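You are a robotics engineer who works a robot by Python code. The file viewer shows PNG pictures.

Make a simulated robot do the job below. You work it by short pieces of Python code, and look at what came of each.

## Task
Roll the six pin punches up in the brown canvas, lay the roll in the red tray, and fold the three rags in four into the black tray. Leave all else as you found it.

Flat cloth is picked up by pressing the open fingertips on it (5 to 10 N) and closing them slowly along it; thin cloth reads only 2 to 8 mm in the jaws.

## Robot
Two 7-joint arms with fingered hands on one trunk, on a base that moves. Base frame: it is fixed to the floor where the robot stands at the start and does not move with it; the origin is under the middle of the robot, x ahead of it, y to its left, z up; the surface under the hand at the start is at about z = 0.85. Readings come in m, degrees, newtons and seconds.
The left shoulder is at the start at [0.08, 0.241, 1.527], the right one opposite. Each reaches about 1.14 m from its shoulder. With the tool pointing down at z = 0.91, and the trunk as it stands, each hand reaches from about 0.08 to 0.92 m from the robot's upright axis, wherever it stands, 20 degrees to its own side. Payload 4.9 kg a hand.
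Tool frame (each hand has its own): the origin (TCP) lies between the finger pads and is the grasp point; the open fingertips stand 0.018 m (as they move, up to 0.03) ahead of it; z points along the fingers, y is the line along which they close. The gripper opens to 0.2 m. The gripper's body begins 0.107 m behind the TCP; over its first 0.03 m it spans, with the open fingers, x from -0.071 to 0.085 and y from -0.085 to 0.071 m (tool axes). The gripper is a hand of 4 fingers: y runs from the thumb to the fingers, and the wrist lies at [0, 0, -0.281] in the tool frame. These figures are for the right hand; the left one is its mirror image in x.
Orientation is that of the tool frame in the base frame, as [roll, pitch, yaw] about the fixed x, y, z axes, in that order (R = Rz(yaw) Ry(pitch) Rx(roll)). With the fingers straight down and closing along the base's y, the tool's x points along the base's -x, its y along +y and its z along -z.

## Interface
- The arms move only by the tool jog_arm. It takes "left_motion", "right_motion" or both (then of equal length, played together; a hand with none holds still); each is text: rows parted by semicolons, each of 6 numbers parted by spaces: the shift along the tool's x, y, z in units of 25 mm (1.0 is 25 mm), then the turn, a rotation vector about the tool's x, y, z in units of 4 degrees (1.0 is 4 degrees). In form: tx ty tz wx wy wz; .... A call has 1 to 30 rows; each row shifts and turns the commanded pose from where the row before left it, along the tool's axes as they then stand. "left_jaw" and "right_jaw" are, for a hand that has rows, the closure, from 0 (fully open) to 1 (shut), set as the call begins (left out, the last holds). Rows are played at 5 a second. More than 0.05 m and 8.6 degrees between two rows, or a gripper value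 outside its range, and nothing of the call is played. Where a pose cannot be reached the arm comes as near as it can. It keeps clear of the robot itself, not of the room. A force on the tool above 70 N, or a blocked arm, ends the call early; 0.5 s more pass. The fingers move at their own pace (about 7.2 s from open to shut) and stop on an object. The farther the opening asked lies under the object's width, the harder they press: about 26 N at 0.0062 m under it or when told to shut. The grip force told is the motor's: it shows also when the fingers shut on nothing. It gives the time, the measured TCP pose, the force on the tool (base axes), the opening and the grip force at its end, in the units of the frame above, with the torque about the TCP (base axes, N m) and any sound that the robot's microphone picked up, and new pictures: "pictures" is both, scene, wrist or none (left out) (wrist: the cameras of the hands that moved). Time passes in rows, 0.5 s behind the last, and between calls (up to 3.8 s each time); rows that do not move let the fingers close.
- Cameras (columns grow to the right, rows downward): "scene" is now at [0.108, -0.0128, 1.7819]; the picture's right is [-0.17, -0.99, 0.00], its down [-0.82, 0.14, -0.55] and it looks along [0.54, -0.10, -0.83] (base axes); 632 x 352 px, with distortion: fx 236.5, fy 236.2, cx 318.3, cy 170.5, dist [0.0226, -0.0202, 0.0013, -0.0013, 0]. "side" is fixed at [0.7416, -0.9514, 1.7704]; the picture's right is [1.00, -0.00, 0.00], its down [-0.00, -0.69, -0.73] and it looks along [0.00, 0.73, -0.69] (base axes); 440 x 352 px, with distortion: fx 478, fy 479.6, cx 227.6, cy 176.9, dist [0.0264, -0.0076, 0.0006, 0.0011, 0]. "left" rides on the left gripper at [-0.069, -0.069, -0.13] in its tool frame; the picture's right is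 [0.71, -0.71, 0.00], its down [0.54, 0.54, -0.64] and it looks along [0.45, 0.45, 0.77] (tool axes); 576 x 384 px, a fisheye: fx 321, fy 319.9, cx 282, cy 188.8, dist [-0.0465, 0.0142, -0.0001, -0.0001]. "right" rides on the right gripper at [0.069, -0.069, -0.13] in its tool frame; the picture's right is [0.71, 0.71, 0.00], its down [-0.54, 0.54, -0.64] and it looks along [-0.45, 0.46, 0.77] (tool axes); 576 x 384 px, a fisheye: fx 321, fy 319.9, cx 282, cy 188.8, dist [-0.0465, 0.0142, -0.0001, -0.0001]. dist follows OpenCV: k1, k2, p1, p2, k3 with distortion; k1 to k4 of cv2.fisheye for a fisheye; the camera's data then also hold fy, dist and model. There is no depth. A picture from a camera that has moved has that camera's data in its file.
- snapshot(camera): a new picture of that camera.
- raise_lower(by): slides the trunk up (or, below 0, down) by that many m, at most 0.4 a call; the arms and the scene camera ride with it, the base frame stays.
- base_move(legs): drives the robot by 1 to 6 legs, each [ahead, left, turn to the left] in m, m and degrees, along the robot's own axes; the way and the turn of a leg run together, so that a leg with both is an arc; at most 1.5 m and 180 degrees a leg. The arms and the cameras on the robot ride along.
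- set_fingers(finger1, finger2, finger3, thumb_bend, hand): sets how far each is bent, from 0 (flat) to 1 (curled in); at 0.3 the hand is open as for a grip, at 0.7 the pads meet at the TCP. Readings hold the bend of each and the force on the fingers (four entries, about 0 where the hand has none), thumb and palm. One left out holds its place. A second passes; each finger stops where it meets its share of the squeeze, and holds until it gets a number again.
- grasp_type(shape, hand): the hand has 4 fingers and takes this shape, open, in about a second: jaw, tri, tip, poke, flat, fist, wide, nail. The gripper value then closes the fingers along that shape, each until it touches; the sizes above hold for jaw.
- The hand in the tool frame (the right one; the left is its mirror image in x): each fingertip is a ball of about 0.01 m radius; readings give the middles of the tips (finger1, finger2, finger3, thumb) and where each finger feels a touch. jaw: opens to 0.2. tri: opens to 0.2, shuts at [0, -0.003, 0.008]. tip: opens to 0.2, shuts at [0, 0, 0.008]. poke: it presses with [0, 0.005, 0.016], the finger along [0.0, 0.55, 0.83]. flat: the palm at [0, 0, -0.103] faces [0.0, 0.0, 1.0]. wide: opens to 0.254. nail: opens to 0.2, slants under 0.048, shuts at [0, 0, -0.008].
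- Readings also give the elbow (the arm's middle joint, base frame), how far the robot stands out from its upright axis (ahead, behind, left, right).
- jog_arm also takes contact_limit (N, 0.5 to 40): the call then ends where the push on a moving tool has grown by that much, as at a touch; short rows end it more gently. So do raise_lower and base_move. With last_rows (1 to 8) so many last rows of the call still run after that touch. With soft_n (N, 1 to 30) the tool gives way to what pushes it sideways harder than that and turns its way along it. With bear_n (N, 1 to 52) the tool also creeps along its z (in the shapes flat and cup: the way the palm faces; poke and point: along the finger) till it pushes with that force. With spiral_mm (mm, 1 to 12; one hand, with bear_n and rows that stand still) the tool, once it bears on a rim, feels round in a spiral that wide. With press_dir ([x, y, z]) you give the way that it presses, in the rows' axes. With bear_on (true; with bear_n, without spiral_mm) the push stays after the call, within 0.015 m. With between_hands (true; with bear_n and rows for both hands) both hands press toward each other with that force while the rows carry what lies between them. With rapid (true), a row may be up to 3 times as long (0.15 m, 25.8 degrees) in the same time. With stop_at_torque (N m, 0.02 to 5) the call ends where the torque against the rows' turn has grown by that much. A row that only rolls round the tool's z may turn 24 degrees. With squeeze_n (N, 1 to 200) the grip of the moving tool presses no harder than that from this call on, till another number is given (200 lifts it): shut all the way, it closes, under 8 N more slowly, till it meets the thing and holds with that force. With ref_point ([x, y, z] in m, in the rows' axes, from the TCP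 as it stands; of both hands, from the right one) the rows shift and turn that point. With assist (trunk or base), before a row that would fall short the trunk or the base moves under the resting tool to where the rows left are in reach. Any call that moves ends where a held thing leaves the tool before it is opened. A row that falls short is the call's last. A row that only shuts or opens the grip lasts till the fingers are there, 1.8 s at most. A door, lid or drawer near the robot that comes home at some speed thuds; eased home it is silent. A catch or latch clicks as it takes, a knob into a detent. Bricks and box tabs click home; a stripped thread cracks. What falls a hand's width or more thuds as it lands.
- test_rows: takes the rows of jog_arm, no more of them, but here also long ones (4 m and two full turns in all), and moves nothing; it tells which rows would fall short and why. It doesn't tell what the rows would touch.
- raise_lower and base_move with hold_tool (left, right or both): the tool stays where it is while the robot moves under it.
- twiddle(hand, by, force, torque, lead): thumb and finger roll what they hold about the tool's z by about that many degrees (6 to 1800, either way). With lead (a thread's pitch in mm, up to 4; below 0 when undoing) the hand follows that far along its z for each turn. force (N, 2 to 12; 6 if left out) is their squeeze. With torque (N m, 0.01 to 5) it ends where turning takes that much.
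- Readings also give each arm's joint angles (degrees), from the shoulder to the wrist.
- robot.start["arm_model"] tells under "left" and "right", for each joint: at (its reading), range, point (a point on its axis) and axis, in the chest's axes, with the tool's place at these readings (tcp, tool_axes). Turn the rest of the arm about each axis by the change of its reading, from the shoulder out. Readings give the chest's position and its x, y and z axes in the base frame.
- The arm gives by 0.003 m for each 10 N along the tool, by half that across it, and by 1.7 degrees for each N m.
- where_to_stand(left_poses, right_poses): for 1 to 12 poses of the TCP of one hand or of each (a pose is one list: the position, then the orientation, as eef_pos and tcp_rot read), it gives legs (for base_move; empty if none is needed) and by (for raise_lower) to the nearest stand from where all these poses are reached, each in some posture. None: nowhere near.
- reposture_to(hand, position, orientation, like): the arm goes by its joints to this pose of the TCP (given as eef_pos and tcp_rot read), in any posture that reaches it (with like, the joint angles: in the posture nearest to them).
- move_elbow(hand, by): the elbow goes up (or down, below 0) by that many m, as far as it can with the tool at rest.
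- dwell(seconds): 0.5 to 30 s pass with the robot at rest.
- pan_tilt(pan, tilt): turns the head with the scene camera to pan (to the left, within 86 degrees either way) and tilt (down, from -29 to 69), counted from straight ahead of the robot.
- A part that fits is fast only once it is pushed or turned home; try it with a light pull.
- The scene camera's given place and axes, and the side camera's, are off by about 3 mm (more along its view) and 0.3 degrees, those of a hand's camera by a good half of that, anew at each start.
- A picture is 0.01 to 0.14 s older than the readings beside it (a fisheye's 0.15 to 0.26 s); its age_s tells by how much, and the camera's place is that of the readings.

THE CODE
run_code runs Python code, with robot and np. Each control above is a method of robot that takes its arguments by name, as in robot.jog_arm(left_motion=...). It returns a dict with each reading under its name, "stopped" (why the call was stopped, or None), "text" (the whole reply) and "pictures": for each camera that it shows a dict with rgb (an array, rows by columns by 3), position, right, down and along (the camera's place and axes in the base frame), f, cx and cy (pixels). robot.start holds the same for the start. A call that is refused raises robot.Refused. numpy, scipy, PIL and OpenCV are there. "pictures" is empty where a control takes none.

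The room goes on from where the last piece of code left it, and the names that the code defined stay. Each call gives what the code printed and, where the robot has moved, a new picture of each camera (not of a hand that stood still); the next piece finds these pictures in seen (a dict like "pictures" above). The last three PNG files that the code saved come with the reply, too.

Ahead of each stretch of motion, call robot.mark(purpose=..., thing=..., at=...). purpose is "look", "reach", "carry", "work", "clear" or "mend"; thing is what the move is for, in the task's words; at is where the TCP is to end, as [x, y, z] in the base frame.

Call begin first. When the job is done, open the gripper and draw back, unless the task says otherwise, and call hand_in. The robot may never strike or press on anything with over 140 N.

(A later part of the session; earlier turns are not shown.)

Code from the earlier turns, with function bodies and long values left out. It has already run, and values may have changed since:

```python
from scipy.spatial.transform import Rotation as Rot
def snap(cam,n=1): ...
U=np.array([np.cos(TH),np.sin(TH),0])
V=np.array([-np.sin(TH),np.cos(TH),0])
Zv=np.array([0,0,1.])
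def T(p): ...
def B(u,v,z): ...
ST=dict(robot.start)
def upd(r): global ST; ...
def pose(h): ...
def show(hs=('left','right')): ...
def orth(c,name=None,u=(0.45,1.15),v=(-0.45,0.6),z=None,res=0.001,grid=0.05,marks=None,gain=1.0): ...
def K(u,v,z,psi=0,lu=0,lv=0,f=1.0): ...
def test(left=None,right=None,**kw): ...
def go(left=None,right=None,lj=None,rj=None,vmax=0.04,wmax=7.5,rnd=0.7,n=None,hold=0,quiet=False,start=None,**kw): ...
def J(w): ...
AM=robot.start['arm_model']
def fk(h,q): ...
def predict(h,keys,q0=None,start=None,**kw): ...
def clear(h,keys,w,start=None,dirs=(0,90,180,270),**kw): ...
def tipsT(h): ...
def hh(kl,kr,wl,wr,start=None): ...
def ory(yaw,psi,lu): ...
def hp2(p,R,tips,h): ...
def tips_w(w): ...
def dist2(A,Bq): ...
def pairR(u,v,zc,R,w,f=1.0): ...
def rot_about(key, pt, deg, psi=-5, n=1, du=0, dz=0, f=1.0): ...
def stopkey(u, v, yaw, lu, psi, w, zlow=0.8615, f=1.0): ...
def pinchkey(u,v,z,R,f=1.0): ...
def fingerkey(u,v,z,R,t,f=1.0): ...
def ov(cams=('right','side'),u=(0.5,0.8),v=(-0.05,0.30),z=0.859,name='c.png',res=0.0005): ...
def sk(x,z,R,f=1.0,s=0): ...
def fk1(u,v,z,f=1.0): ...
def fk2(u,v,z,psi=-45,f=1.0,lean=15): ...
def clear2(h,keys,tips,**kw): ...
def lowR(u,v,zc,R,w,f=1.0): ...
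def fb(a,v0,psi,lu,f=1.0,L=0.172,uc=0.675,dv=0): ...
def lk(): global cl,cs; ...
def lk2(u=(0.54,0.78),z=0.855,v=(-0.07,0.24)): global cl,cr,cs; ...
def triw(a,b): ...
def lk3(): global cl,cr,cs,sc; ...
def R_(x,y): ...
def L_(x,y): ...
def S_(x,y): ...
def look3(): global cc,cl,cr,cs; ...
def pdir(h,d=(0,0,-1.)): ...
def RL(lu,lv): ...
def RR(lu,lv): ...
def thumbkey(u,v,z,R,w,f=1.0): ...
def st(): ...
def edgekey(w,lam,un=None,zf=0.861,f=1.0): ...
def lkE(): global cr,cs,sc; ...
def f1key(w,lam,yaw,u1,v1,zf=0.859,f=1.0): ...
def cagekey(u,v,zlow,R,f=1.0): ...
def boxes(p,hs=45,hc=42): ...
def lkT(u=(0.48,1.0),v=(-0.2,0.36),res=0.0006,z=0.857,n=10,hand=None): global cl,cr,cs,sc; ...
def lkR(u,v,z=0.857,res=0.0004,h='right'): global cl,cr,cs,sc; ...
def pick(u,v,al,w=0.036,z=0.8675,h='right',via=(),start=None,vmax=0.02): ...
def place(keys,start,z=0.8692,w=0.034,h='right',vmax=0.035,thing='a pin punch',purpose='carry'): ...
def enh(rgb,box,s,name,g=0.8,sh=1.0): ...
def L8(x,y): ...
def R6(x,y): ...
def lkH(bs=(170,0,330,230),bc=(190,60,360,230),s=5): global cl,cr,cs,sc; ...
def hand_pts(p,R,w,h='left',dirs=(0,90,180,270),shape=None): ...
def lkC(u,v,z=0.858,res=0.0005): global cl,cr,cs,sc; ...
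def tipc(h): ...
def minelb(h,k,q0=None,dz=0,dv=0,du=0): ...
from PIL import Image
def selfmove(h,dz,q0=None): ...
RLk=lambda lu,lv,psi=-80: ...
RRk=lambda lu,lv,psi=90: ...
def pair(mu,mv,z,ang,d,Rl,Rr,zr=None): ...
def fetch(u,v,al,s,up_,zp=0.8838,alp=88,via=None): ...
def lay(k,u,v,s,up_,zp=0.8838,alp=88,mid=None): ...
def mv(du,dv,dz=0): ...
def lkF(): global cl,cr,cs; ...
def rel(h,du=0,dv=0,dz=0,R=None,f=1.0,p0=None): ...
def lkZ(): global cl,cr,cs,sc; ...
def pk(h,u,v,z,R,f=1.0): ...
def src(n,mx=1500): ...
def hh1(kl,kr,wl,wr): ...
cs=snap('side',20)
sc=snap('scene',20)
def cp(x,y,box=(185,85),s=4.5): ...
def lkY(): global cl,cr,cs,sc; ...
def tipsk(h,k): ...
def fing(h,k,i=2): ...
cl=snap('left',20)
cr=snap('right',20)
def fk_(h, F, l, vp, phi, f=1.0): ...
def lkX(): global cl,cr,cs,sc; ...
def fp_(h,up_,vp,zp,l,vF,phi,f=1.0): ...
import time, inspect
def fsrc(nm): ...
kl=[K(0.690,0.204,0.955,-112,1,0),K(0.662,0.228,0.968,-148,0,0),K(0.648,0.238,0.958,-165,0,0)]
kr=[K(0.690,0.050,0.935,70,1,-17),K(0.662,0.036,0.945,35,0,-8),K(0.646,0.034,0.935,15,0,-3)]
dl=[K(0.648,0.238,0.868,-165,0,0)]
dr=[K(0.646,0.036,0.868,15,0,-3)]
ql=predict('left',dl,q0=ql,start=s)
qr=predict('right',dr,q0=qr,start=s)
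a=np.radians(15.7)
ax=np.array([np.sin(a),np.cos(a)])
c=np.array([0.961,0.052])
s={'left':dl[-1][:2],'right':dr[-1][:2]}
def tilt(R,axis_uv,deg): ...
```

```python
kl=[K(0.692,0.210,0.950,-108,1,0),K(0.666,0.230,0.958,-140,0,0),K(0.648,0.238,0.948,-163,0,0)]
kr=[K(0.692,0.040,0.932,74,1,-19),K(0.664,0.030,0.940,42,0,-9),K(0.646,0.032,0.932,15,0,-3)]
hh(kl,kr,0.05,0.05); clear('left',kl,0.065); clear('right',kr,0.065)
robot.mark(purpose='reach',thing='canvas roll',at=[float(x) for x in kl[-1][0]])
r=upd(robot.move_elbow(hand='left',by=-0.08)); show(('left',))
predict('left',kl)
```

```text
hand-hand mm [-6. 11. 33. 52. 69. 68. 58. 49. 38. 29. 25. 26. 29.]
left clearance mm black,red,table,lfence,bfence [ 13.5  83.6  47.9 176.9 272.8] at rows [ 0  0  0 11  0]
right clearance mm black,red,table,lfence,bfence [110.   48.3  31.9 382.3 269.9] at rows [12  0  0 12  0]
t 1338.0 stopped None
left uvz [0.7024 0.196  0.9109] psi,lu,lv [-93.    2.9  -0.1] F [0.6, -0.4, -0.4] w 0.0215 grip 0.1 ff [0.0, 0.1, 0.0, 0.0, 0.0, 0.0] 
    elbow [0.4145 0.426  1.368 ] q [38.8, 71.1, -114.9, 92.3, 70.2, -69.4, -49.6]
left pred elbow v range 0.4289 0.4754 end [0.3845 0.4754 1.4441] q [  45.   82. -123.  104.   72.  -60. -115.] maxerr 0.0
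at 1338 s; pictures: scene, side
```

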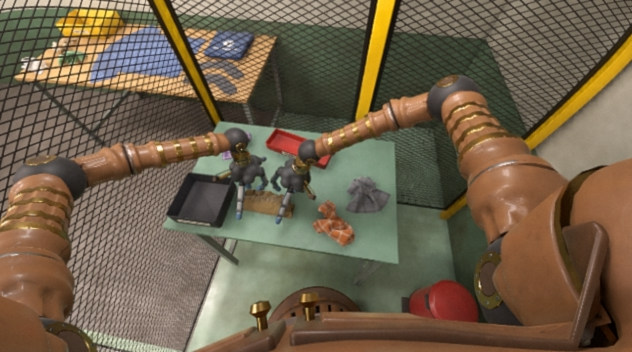

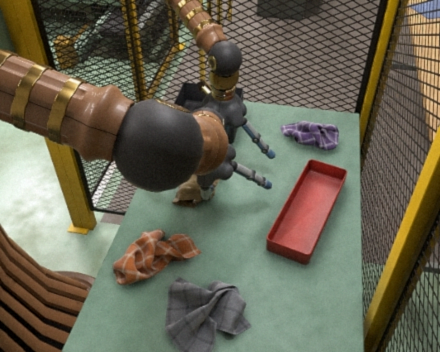

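```python
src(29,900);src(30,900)
for dz in (-0.2,-0.15,-0.1,0.08,0.14,0.2):
    q=selfmove('left',dz); q2=predict('left',kl,q0=q); predict('left',dl,q0=q2,start={'left':kl[-1][:2]})
print({k:ST[k] for k in ST if 'stand' in k or 'base' in k or 'trunk' in k})
```

```text
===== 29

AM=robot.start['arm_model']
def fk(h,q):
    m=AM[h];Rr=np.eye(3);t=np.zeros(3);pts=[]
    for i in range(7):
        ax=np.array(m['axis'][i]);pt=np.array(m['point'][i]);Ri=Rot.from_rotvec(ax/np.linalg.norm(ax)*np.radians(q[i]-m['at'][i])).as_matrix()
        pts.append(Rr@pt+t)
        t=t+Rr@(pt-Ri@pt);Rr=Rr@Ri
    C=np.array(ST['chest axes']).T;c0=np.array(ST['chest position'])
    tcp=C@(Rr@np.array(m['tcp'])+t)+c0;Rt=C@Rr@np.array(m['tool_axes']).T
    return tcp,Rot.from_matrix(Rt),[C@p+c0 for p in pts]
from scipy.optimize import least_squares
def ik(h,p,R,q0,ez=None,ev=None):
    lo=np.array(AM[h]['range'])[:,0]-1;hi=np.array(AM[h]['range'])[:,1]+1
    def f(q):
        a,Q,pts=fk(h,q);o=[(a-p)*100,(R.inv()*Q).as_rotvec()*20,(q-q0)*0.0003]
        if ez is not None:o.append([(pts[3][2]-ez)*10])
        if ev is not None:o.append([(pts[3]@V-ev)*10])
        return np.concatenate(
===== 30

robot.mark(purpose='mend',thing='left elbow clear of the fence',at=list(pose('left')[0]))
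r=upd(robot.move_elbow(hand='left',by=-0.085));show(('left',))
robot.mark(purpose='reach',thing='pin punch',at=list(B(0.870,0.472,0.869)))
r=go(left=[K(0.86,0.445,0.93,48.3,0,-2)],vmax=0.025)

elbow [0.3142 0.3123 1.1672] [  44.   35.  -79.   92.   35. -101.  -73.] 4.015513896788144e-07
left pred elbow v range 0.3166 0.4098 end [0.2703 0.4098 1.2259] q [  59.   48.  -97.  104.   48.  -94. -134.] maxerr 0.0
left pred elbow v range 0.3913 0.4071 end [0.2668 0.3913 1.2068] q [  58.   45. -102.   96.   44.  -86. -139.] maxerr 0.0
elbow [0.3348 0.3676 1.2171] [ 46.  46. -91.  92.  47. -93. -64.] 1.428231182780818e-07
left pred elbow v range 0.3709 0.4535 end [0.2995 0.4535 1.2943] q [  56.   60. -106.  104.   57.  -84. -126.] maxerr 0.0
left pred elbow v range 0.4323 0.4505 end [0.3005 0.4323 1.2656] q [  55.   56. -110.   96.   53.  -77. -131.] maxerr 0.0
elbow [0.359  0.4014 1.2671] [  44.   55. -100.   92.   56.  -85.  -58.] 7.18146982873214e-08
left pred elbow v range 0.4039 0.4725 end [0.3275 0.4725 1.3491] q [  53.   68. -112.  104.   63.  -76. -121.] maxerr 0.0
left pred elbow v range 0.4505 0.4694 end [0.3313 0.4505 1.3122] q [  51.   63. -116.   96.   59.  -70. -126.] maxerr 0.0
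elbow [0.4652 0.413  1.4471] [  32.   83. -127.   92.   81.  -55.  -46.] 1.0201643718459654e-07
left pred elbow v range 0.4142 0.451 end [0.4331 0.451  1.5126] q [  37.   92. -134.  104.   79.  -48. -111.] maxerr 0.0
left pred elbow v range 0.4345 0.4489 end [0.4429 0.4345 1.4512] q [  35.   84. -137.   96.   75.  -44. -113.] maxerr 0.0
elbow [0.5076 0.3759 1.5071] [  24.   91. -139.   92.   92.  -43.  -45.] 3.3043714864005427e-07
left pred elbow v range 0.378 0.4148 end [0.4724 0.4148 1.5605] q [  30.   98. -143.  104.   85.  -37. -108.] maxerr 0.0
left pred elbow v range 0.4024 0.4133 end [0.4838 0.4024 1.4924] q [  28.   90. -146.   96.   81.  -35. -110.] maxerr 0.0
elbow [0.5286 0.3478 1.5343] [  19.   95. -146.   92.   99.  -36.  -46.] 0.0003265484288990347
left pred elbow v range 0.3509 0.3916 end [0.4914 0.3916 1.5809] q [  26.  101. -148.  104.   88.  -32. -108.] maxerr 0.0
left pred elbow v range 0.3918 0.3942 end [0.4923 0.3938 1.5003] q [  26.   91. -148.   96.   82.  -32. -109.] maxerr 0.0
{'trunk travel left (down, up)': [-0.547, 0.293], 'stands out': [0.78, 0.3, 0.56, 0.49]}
at 1338 s; pictures: none, as the robot has not moved
```

```python
r=upd(robot.move_elbow(hand='left',by=0.135)); show(('left',))
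go(left=kl,right=kr,lj=J(0.065),rj=J(0.065),vmax=0.012,wmax=6)
def lkE(u=(0.56,0.76),v=(-0.03,0.31),z=0.86):
    global cl,cr,cs,sc
    cl=snap('left',6);cr=snap('right',6);cs=snap('side',12);sc=snap('scene',12)
    Image.fromarray(np.hstack([enh(cl['rgb'],(110,20,470,330),2.6,None,0.8,1.2),enh(cr['rgb'],(100,20,460,330),2.6,None,0.8,1.2)])).save('a.png')
    A=enh(cs['rgb'],(160,140,240,215),10,None,0.9,1.2);Bq=enh(sc['rgb'],(230,165,305,240),10,None,0.9,1.2)
    Image.fromarray(np.hstack([A,Bq])).save('b.png')
    Image.fromarray(np.hstack([orth(c,None,u=u,v=v,z=z,res=0.00055,gain=1.3,grid=0.02,marks=tipsT('left')+tipsT('right')) for c in (cl,cr,cs)])).save('c.png')
lkE()
```

```text
t 1339.7 stopped None
left uvz [0.7028 0.1961 0.9111] psi,lu,lv [-93.    2.7  -0.2] F [0.7, -2.3, -0.5] w 0.0215 grip 0.0 ff [0.0, 0.0, 0.1, 0.0, 0.0, 0.0] 
    elbow [0.5006 0.3827 1.498 ] q [25.1, 89.9, -137.1, 92.4, 89.6, -44.8, -44.2]
t 1343.2 stopped None
left uvz [0.6481 0.2381 0.9477] psi,lu,lv [-1.631e+02  3.000e-01  1.000e-01] F [1.3, -2.0, -0.8] w 0.064 grip 0.1 ff [0.0, 0.0, 0.0, 0.1, 0.1, 0.1] 
    elbow [0.4107 0.4639 1.487 ] q [41.2, 88.1, -129.1, 105.2, 75.7, -53.2, -111.6]
right uvz [0.6464 0.0324 0.9321] psi,lu,lv [15.  -0.  -2.9] F [1.9, 0.9, -1.2] w 0.0653 grip 0.2 ff [0.1, 0.0, 0.0, 0.0, 0.0, 0.0] 
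    elbow [ 0.7167 -0.3698  1.35  ] q [24.5, 68.7, -114.3, 104.2, 61.1, -70.7, 91.8]
    err left [ 0.0001  0.0001 -0.0003] 0.32 rows 15
    err right [0.0004 0.0004 0.0001] 0.1 rows 15
    ["left joints allow a turn about the tool's z of: [60.0, -340.0]", "right joints allow a turn about the tool's z of: [120.0, -280.0]", 'stops so far: 1']
at 1343 s; pictures: scene, right, left, side, a.png, b.png, c.png
```

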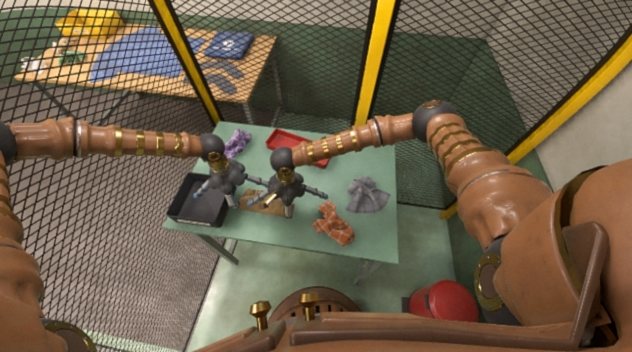

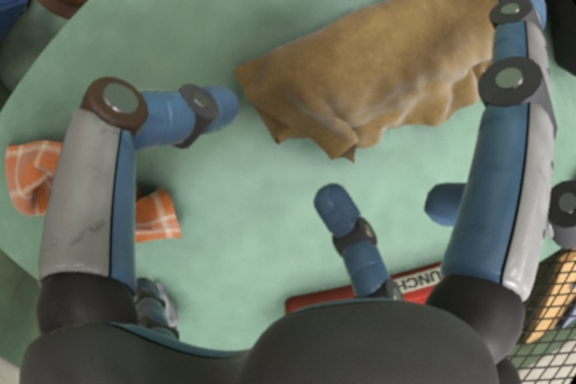

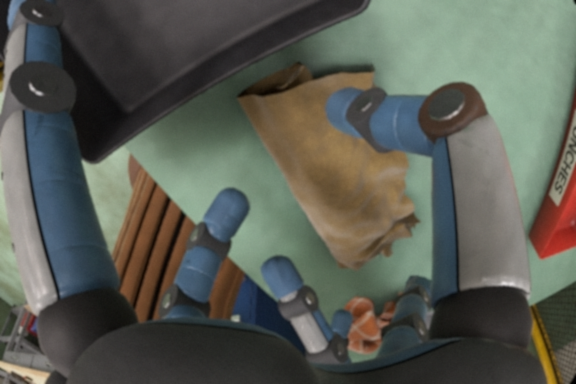

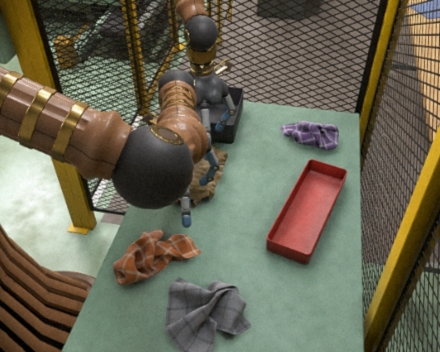

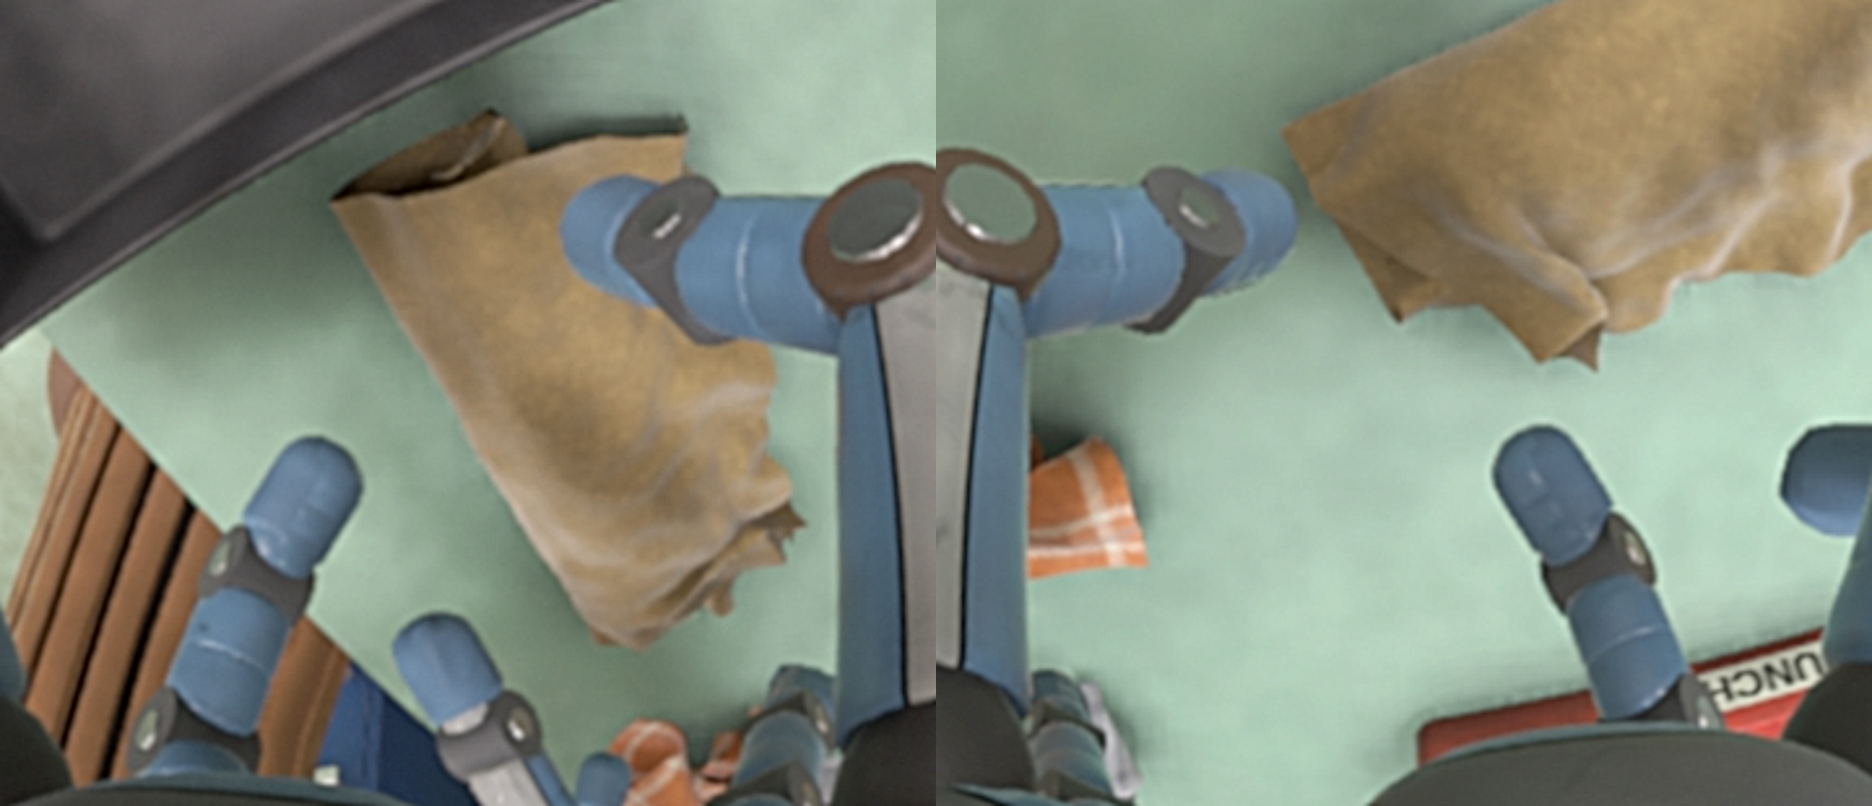

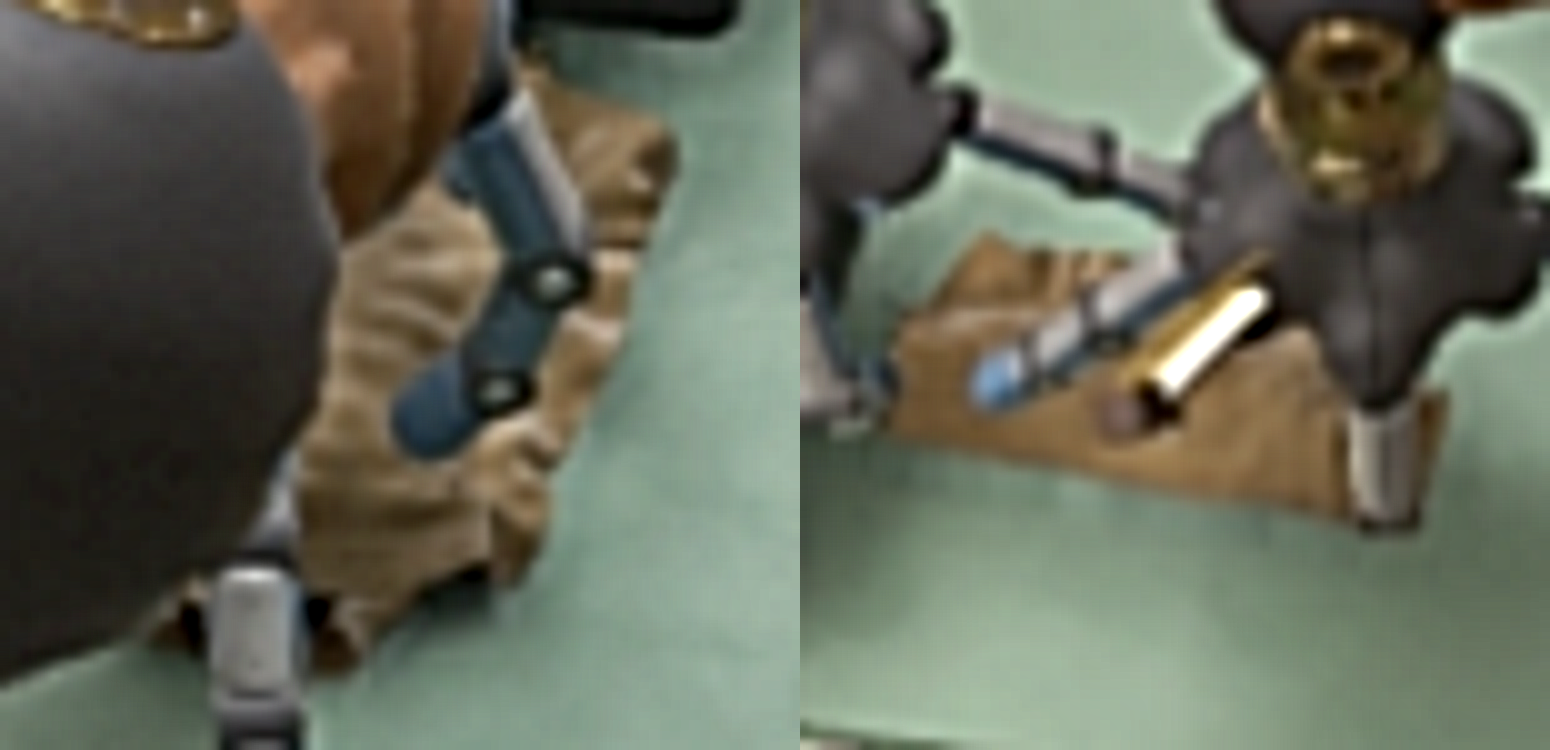

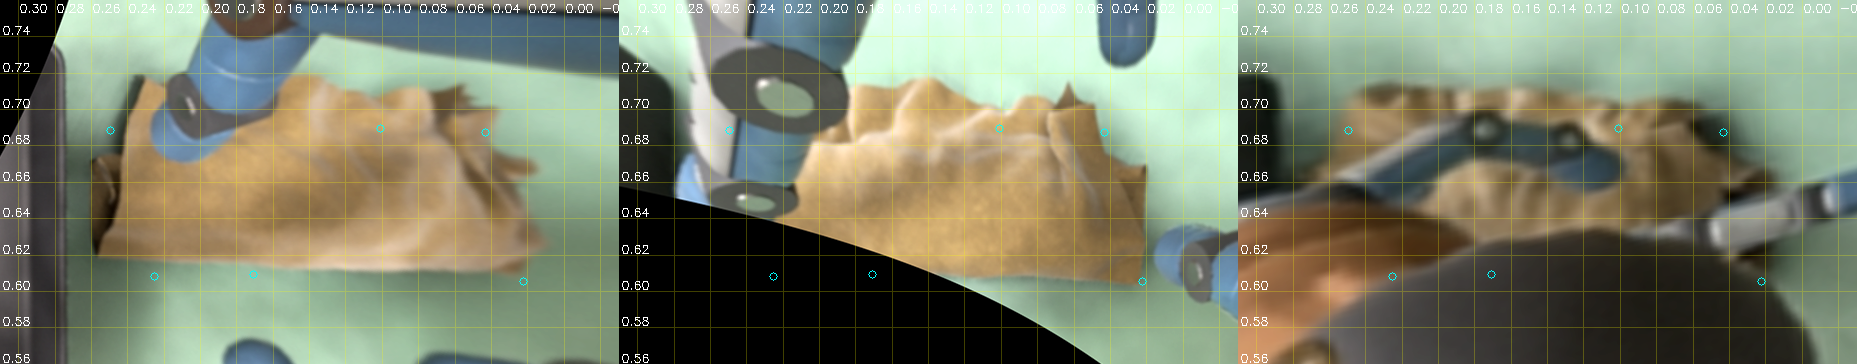

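```python
dl=[K(0.646,0.2385,0.90,-164,0,-0.5),K(0.646,0.2385,0.8715,-164,0,-0.5)];dr=[K(0.638,0.037,0.895,14,0,-1.5),K(0.637,0.038,0.8715,14,0,-1.5)]
hh(dl,dr,0.065,0.065); clear('left',dl,0.065)
robot.mark(purpose='reach',thing='canvas roll',at=[float(x) for x in dl[-1][0]])
go(left=dl,right=dr,vmax=0.012,wmax=5,hold=1)
print(tipsT('left'),tipsT('right'))
lkE()
```

```text
hand-hand mm [28. 25. 24. 23.]
left clearance mm black,red,table,lfence,bfence [ 17.5 209.3   1.9 175.8 397.6] at rows [3 2 3 3 0]
t 1346.0 stopped None
left uvz [0.6458 0.2385 0.8715] psi,lu,lv [-164.     0.2   -0.8] F [0.9, -2.5, 0.0] w 0.064 grip 0.0 ff [0.1, 0.1, 0.0, 0.0, 0.1, 0.0] 
    elbow [0.4058 0.4518 1.416 ] q [40.9, 78.8, -130.4, 97.7, 68.8, -53.6, -113.6]
right uvz [0.6366 0.0382 0.8723] psi,lu,lv [14.  -0.  -1.6] F [-0.5, 0.1, -1.7] w 0.0653 grip 0.1 ff [0.1, 0.0, 0.0, 0.0, 0.0, 0.1] 
    elbow [ 0.6988 -0.3497  1.316 ] q [21.8, 63.8, -116.3, 97.3, 58.0, -68.5, 91.6]
    err left [-0.0002  0.      0.    ] 0.35 rows 10
    err right [-0.0004  0.0002  0.0008] 0.15 rows 10
    ["left joints allow a turn about the tool's z of: [60.0, -340.0]", "right joints allow a turn about the tool's z of: [120.0, -280.0]", 'stops so far: 1']
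[array([0.6056, 0.3789, 0.8868]), array([0.6056, 0.2267, 0.8639]), array([0.6852, 0.1005, 0.8813]), array([0.6862, 0.2494, 0.864 ])] [array([0.602 , 0.1779, 0.8877]), array([0.6778, 0.0481, 0.8642]), array([ 0.6726, -0.1034,  0.8817]), array([0.5956, 0.0287, 0.8636])]
at 1346 s; pictures: scene, right, left, side, a.png, b.png, c.png
```

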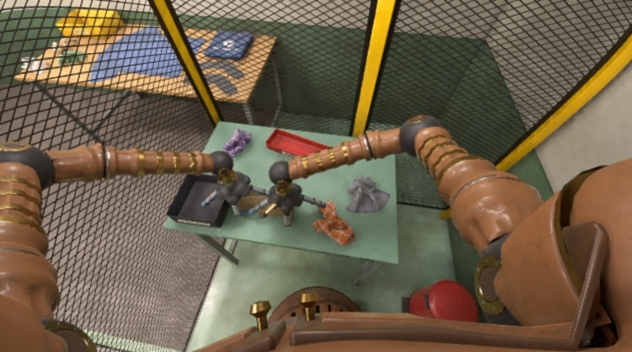

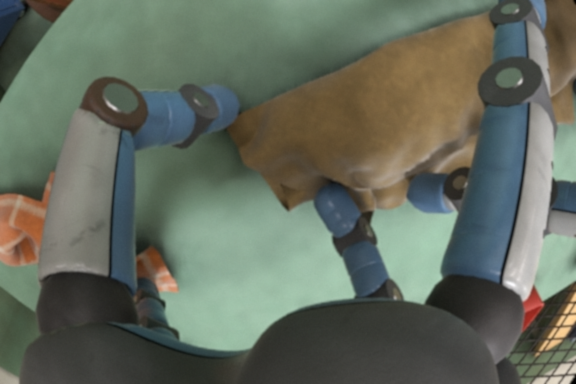

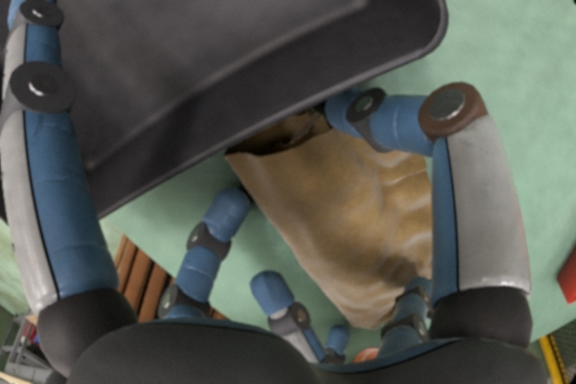

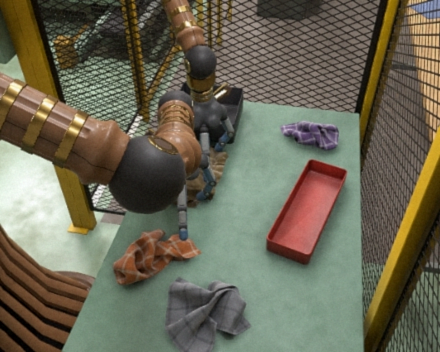

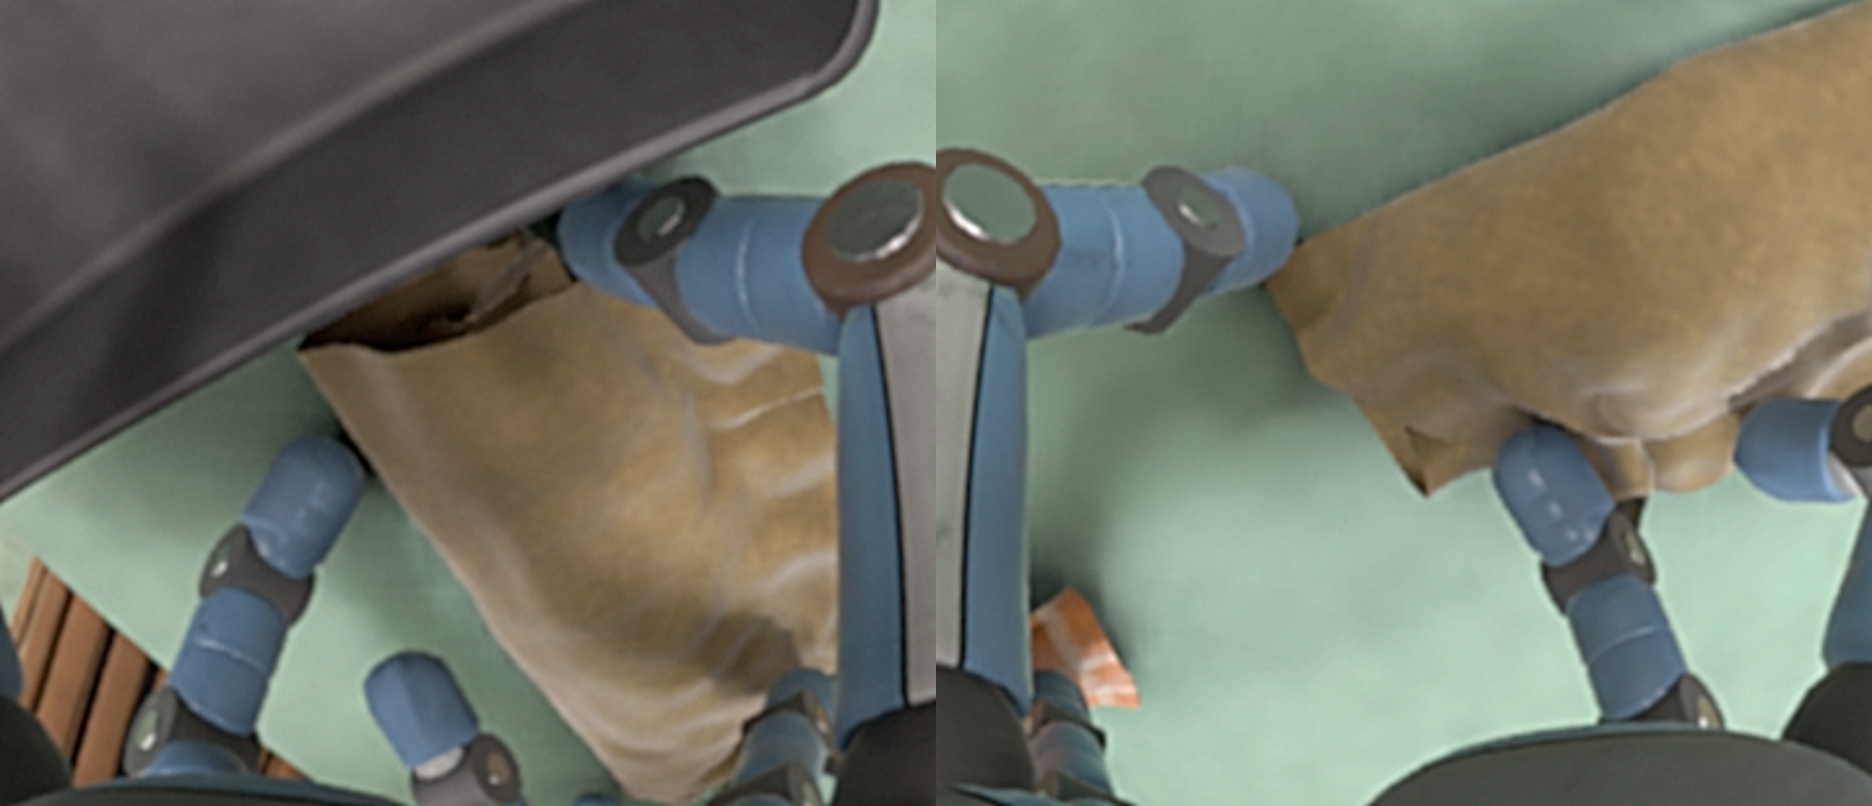

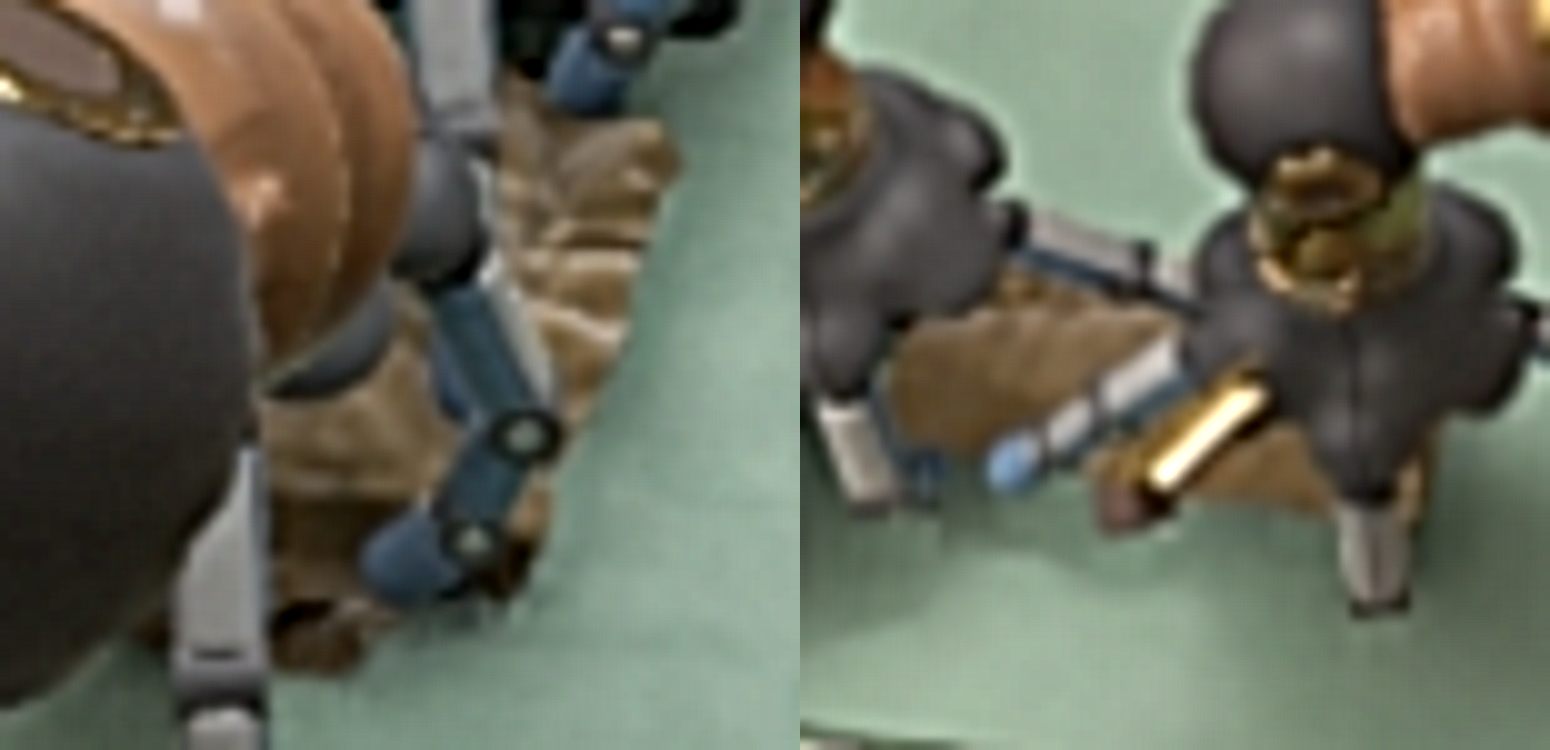

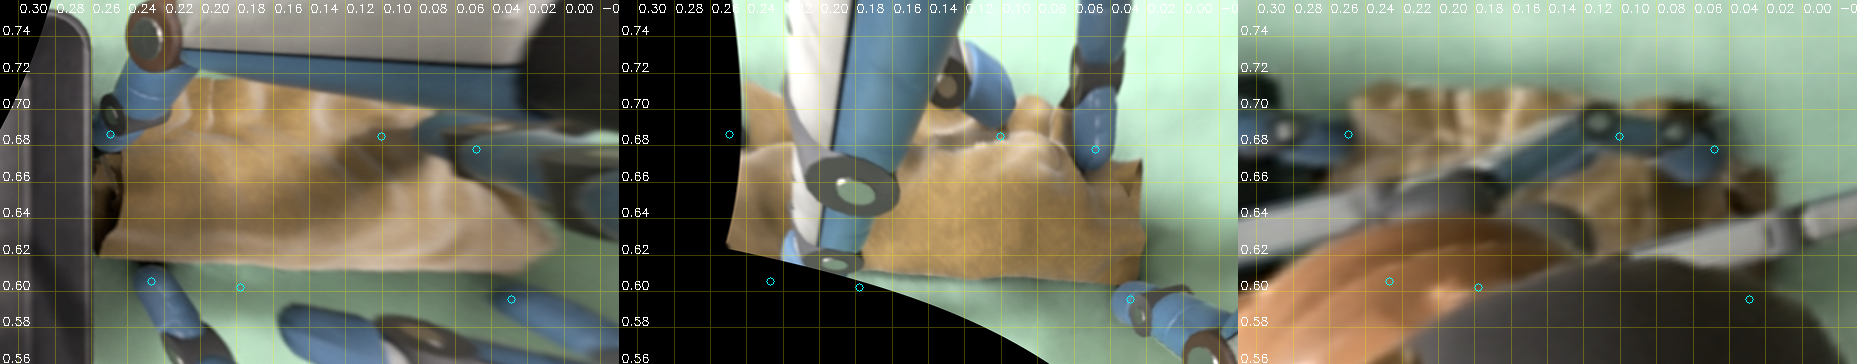

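```python
robot.mark(purpose='reach',thing='canvas roll',at=[float(x) for x in B(0.646,0.233,0.868)])
go(left=[K(0.646,0.2375,0.8675,-164,0,-0.5)],right=[K(0.637,0.040,0.8675,14,0,-1.5)],vmax=0.004,hold=1)
def rowsv(h,d,nmove,n):
    p,R=pose(h);t=R.inv().apply(d)/0.025/nmove
    return '; '.join(['%.4f %.4f 0 0 0 0'%(t[0],t[1])]*nmove+['0 0 0 0 0 0']*(n-nmove))
r=upd(robot.jog_arm(left_motion=rowsv('left',-0.005*V,8,15),right_motion=rowsv('right',0.006*V,8,15),left_jaw=1.0,right_jaw=1.0,bear_n=8));show()
print(np.round(tipsT('left'),4),np.round(tipsT('right'),4),ST['left_fingertips'],ST['right_fingertips'])
lkE()
```

```text
t 1347.2 stopped None
left uvz [0.6455 0.2372 0.8693] psi,lu,lv [-164.    -0.2   -0.3] F [-0.5, -0.6, 3.3] w 0.0647 grip 0.0 ff [0.1, 3.3, 0.0, 0.0, 0.9, 0.0] 
    elbow [0.4034 0.4534 1.413 ] q [41.2, 78.5, -130.4, 97.7, 68.6, -53.0, -113.9]
right uvz [0.6366 0.0402 0.8695] psi,lu,lv [14.  -0.2 -1.8] F [-0.4, -1.3, 6.1] w 0.0653 grip 0.2 ff [0.1, 0.0, 0.0, 0.0, 2.4, 0.1] 
    elbow [ 0.7    -0.3454  1.317 ] q [21.2, 64.2, -116.8, 96.8, 58.2, -67.7, 92.0]
    err left [-0.0005 -0.0003  0.0018] 0.32 rows 4
    err right [-0.0004  0.0002  0.002 ] 0.34 rows 4
    ["left joints allow a turn about the tool's z of: [60.0, -340.0]", "right joints allow a turn about the tool's z of: [120.0, -280.0]", 'stops so far: 1']
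t 1353.4 stopped None
left uvz [0.6475 0.2328 0.8709] psi,lu,lv [-163.7   -0.6    0.2] F [0.4, 0.3, 7.5] w 0.0 grip 25.4 ff [0.1, 3.1, 0.0, 0.1, 0.0, 0.0] 
    elbow [0.4024 0.4533 1.412 ] q [41.3, 78.3, -130.0, 97.8, 68.5, -52.8, -113.6]
right uvz [0.6368 0.0462 0.8694] psi,lu,lv [14.1 -0.1 -1.8] F [0.0, -2.2, 8.2] w 0.001 grip 26.3 ff [0.0, 0.0, 0.1, 0.0, 4.7, 0.1] 
    elbow [ 0.6982 -0.3407  1.315 ] q [20.5, 63.8, -116.0, 96.0, 58.4, -68.0, 91.5]
[[0.6118 0.3562 0.8707]
 [0.6333 0.2282 0.8618]
 [0.6842 0.1114 0.8709]
 [0.6509 0.2341 0.8607]] [[ 0.6069  0.1612  0.8667]
 [ 0.6516  0.0496  0.8622]
 [ 0.6649 -0.0658  0.8599]
 [ 0.6325  0.0455  0.8619]] [[-0.1284, -0.0004, -0.0007], [0.0004, 0.015, 0.009], [0.1268, -0.0011, 0.0009], [-0.0003, -0.0035, 0.0102]] [[0.1187, -0.001, 0.0062], [-0.0005, 0.0151, 0.0073], [-0.1157, -0.0001, 0.0061], [0.0001, -0.0044, 0.0075]]
at 1353 s; pictures: scene, right, left, side, a.png, b.png, c.png
```

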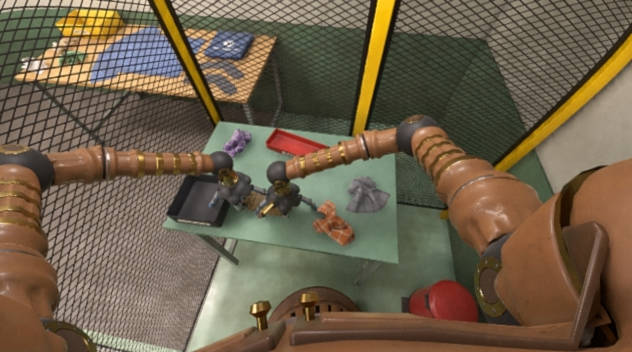

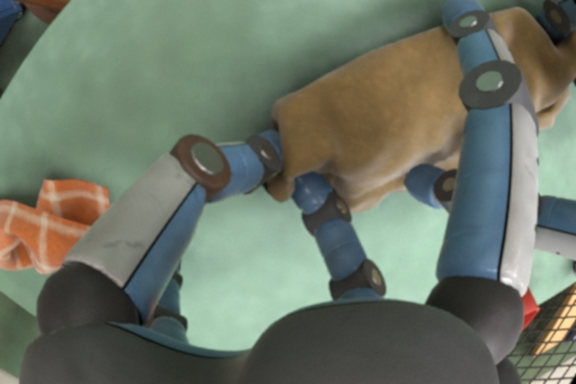

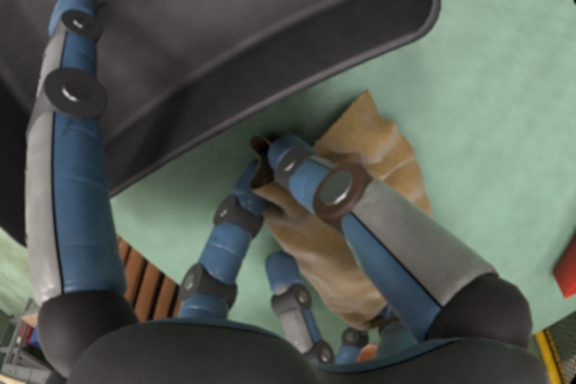

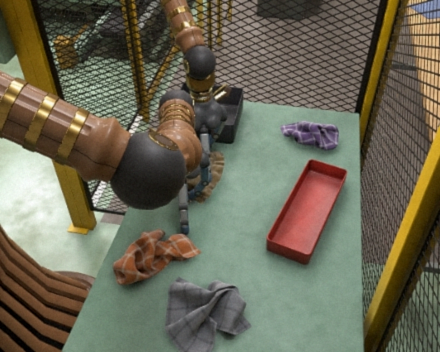

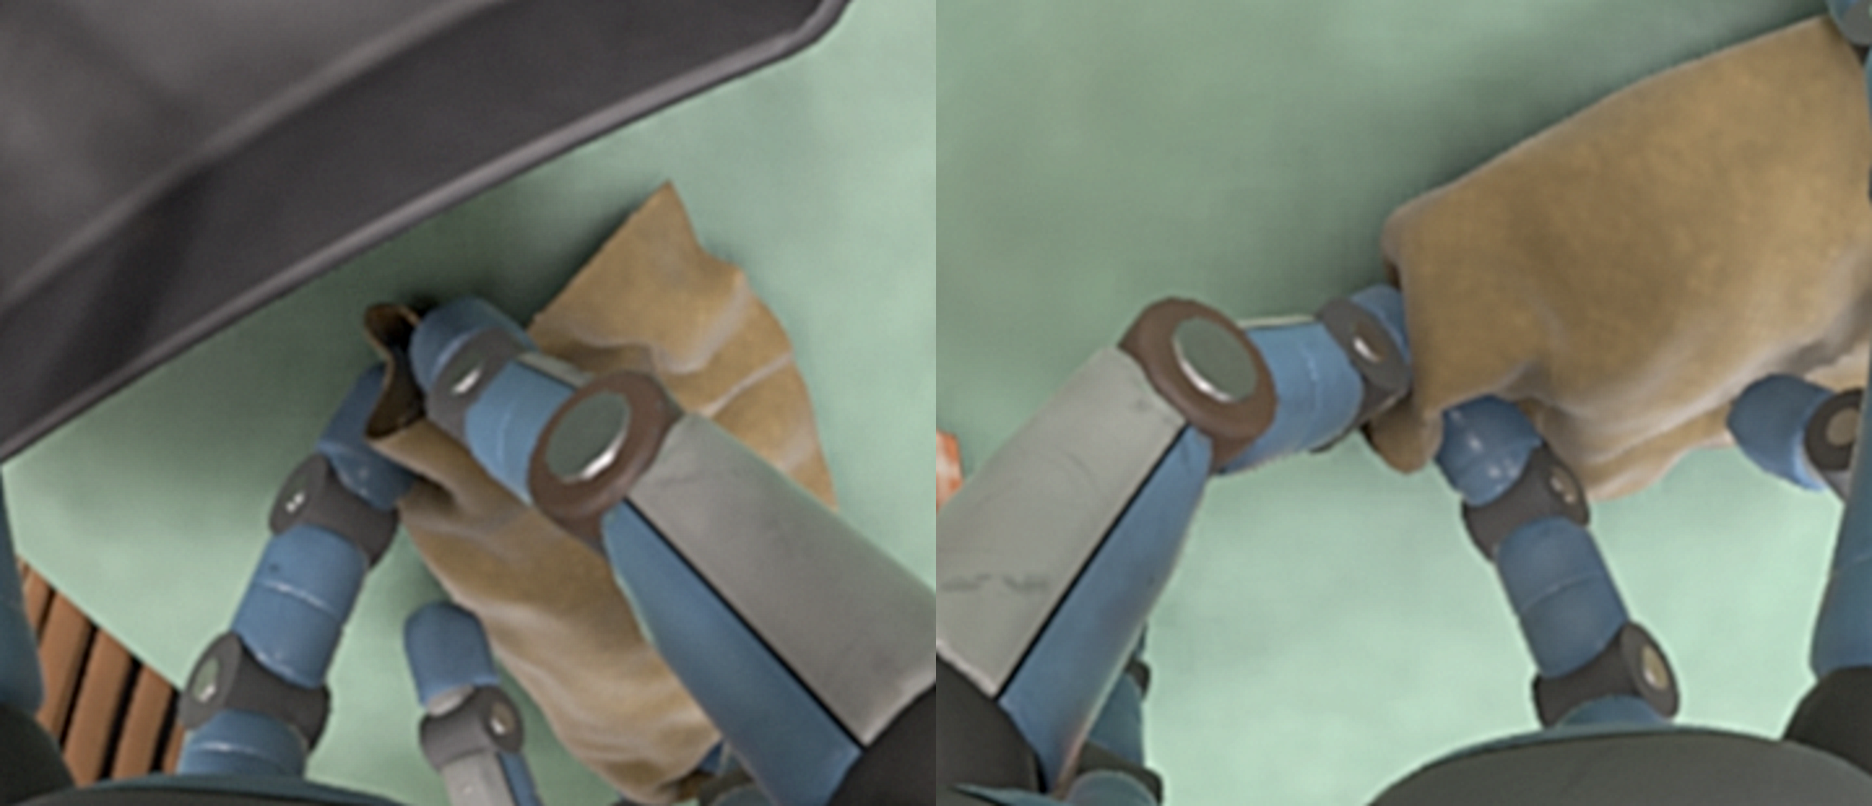

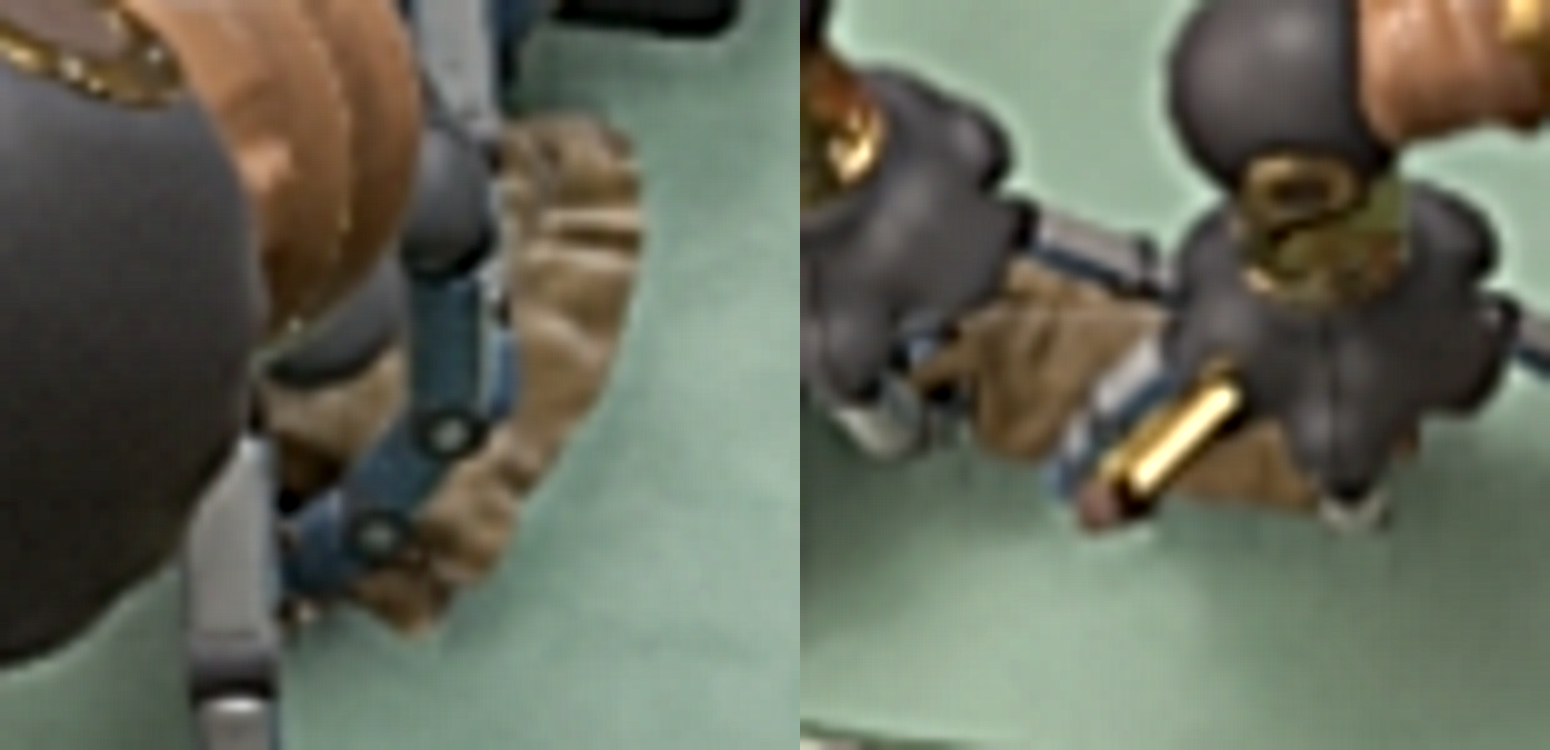

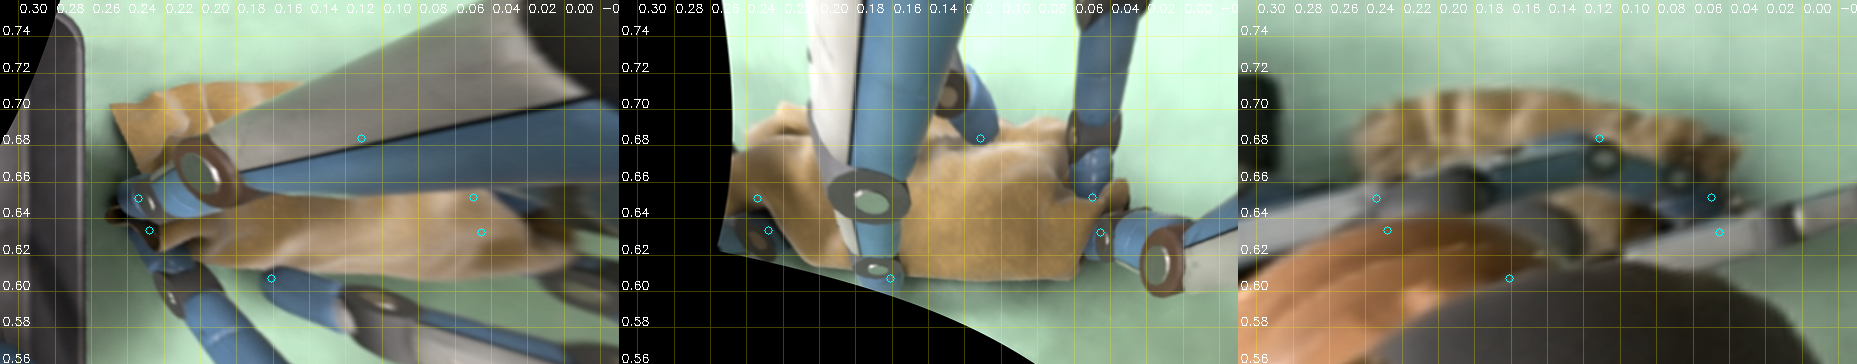

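```python
kl=[K(0.6465,0.2315,0.899,-164,0,0)];kr=[K(0.6372,0.048,0.899,14,0,-2)]
hh(kl,kr,0,0)
robot.mark(purpose='carry',thing='canvas roll',at=[float(x) for x in kl[-1][0]])
go(left=kl,right=kr,vmax=0.004,hold=3)
print(np.round(tipsT('left'),4),np.round(tipsT('right'),4),ST['left_fingertips'],ST['right_fingertips'])
lkE(z=0.875)
```

```text
hand-hand mm [13. 11. 10.]
t 1356.1 stopped None
left uvz [0.6458 0.2309 0.895 ] psi,lu,lv [-164.2    0.3   -0.6] F [1.3, -2.2, -1.5] w 0.0 grip 26.2 ff [0.1, 0.1, 0.1, 0.1, 0.1, 0.1] 
    elbow [0.4049 0.4567 1.429 ] q [41.4, 80.5, -128.9, 100.7, 69.6, -55.3, -112.8]
right uvz [0.6378 0.0479 0.8953] psi,lu,lv [14.  -0.  -1.6] F [2.2, 2.8, -4.6] w 0.001 grip 25.9 ff [0.0, 0.0, 0.0, 0.0, 0.0, 0.0] 
    elbow [ 0.704  -0.3447  1.325 ] q [21.2, 65.1, -114.4, 98.8, 59.4, -70.5, 92.2]
    err left [-0.0007 -0.0006 -0.004 ] 0.64 rows 13
    err right [ 0.0006 -0.0001 -0.0037] 0.35 rows 13
    ["left joints allow a turn about the tool's z of: [60.0, -340.0]", "right joints allow a turn about the tool's z of: [120.0, -280.0]", 'stops so far: 1']
[[0.6113 0.3545 0.897 ]
 [0.6315 0.2265 0.886 ]
 [0.6773 0.1197 0.8876]
 [0.6491 0.2322 0.8848]] [[ 0.6097  0.1609  0.892 ]
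 [ 0.6509  0.052   0.8884]
 [ 0.6657 -0.0642  0.886 ]
 [ 0.6335  0.0472  0.8878]] [[-0.1284, -0.0004, -0.0007], [0.0004, 0.015, 0.009], [0.1156, 0.0, 0.0062], [-0.0003, -0.0035, 0.0102]] [[0.1163, 0.0, 0.0065], [0.0006, 0.0136, 0.007], [-0.1157, -0.0001, 0.0061], [0.0001, -0.0044, 0.0075]]
at 1356 s; pictures: scene, right, left, side, a.png, b.png, c.png
```

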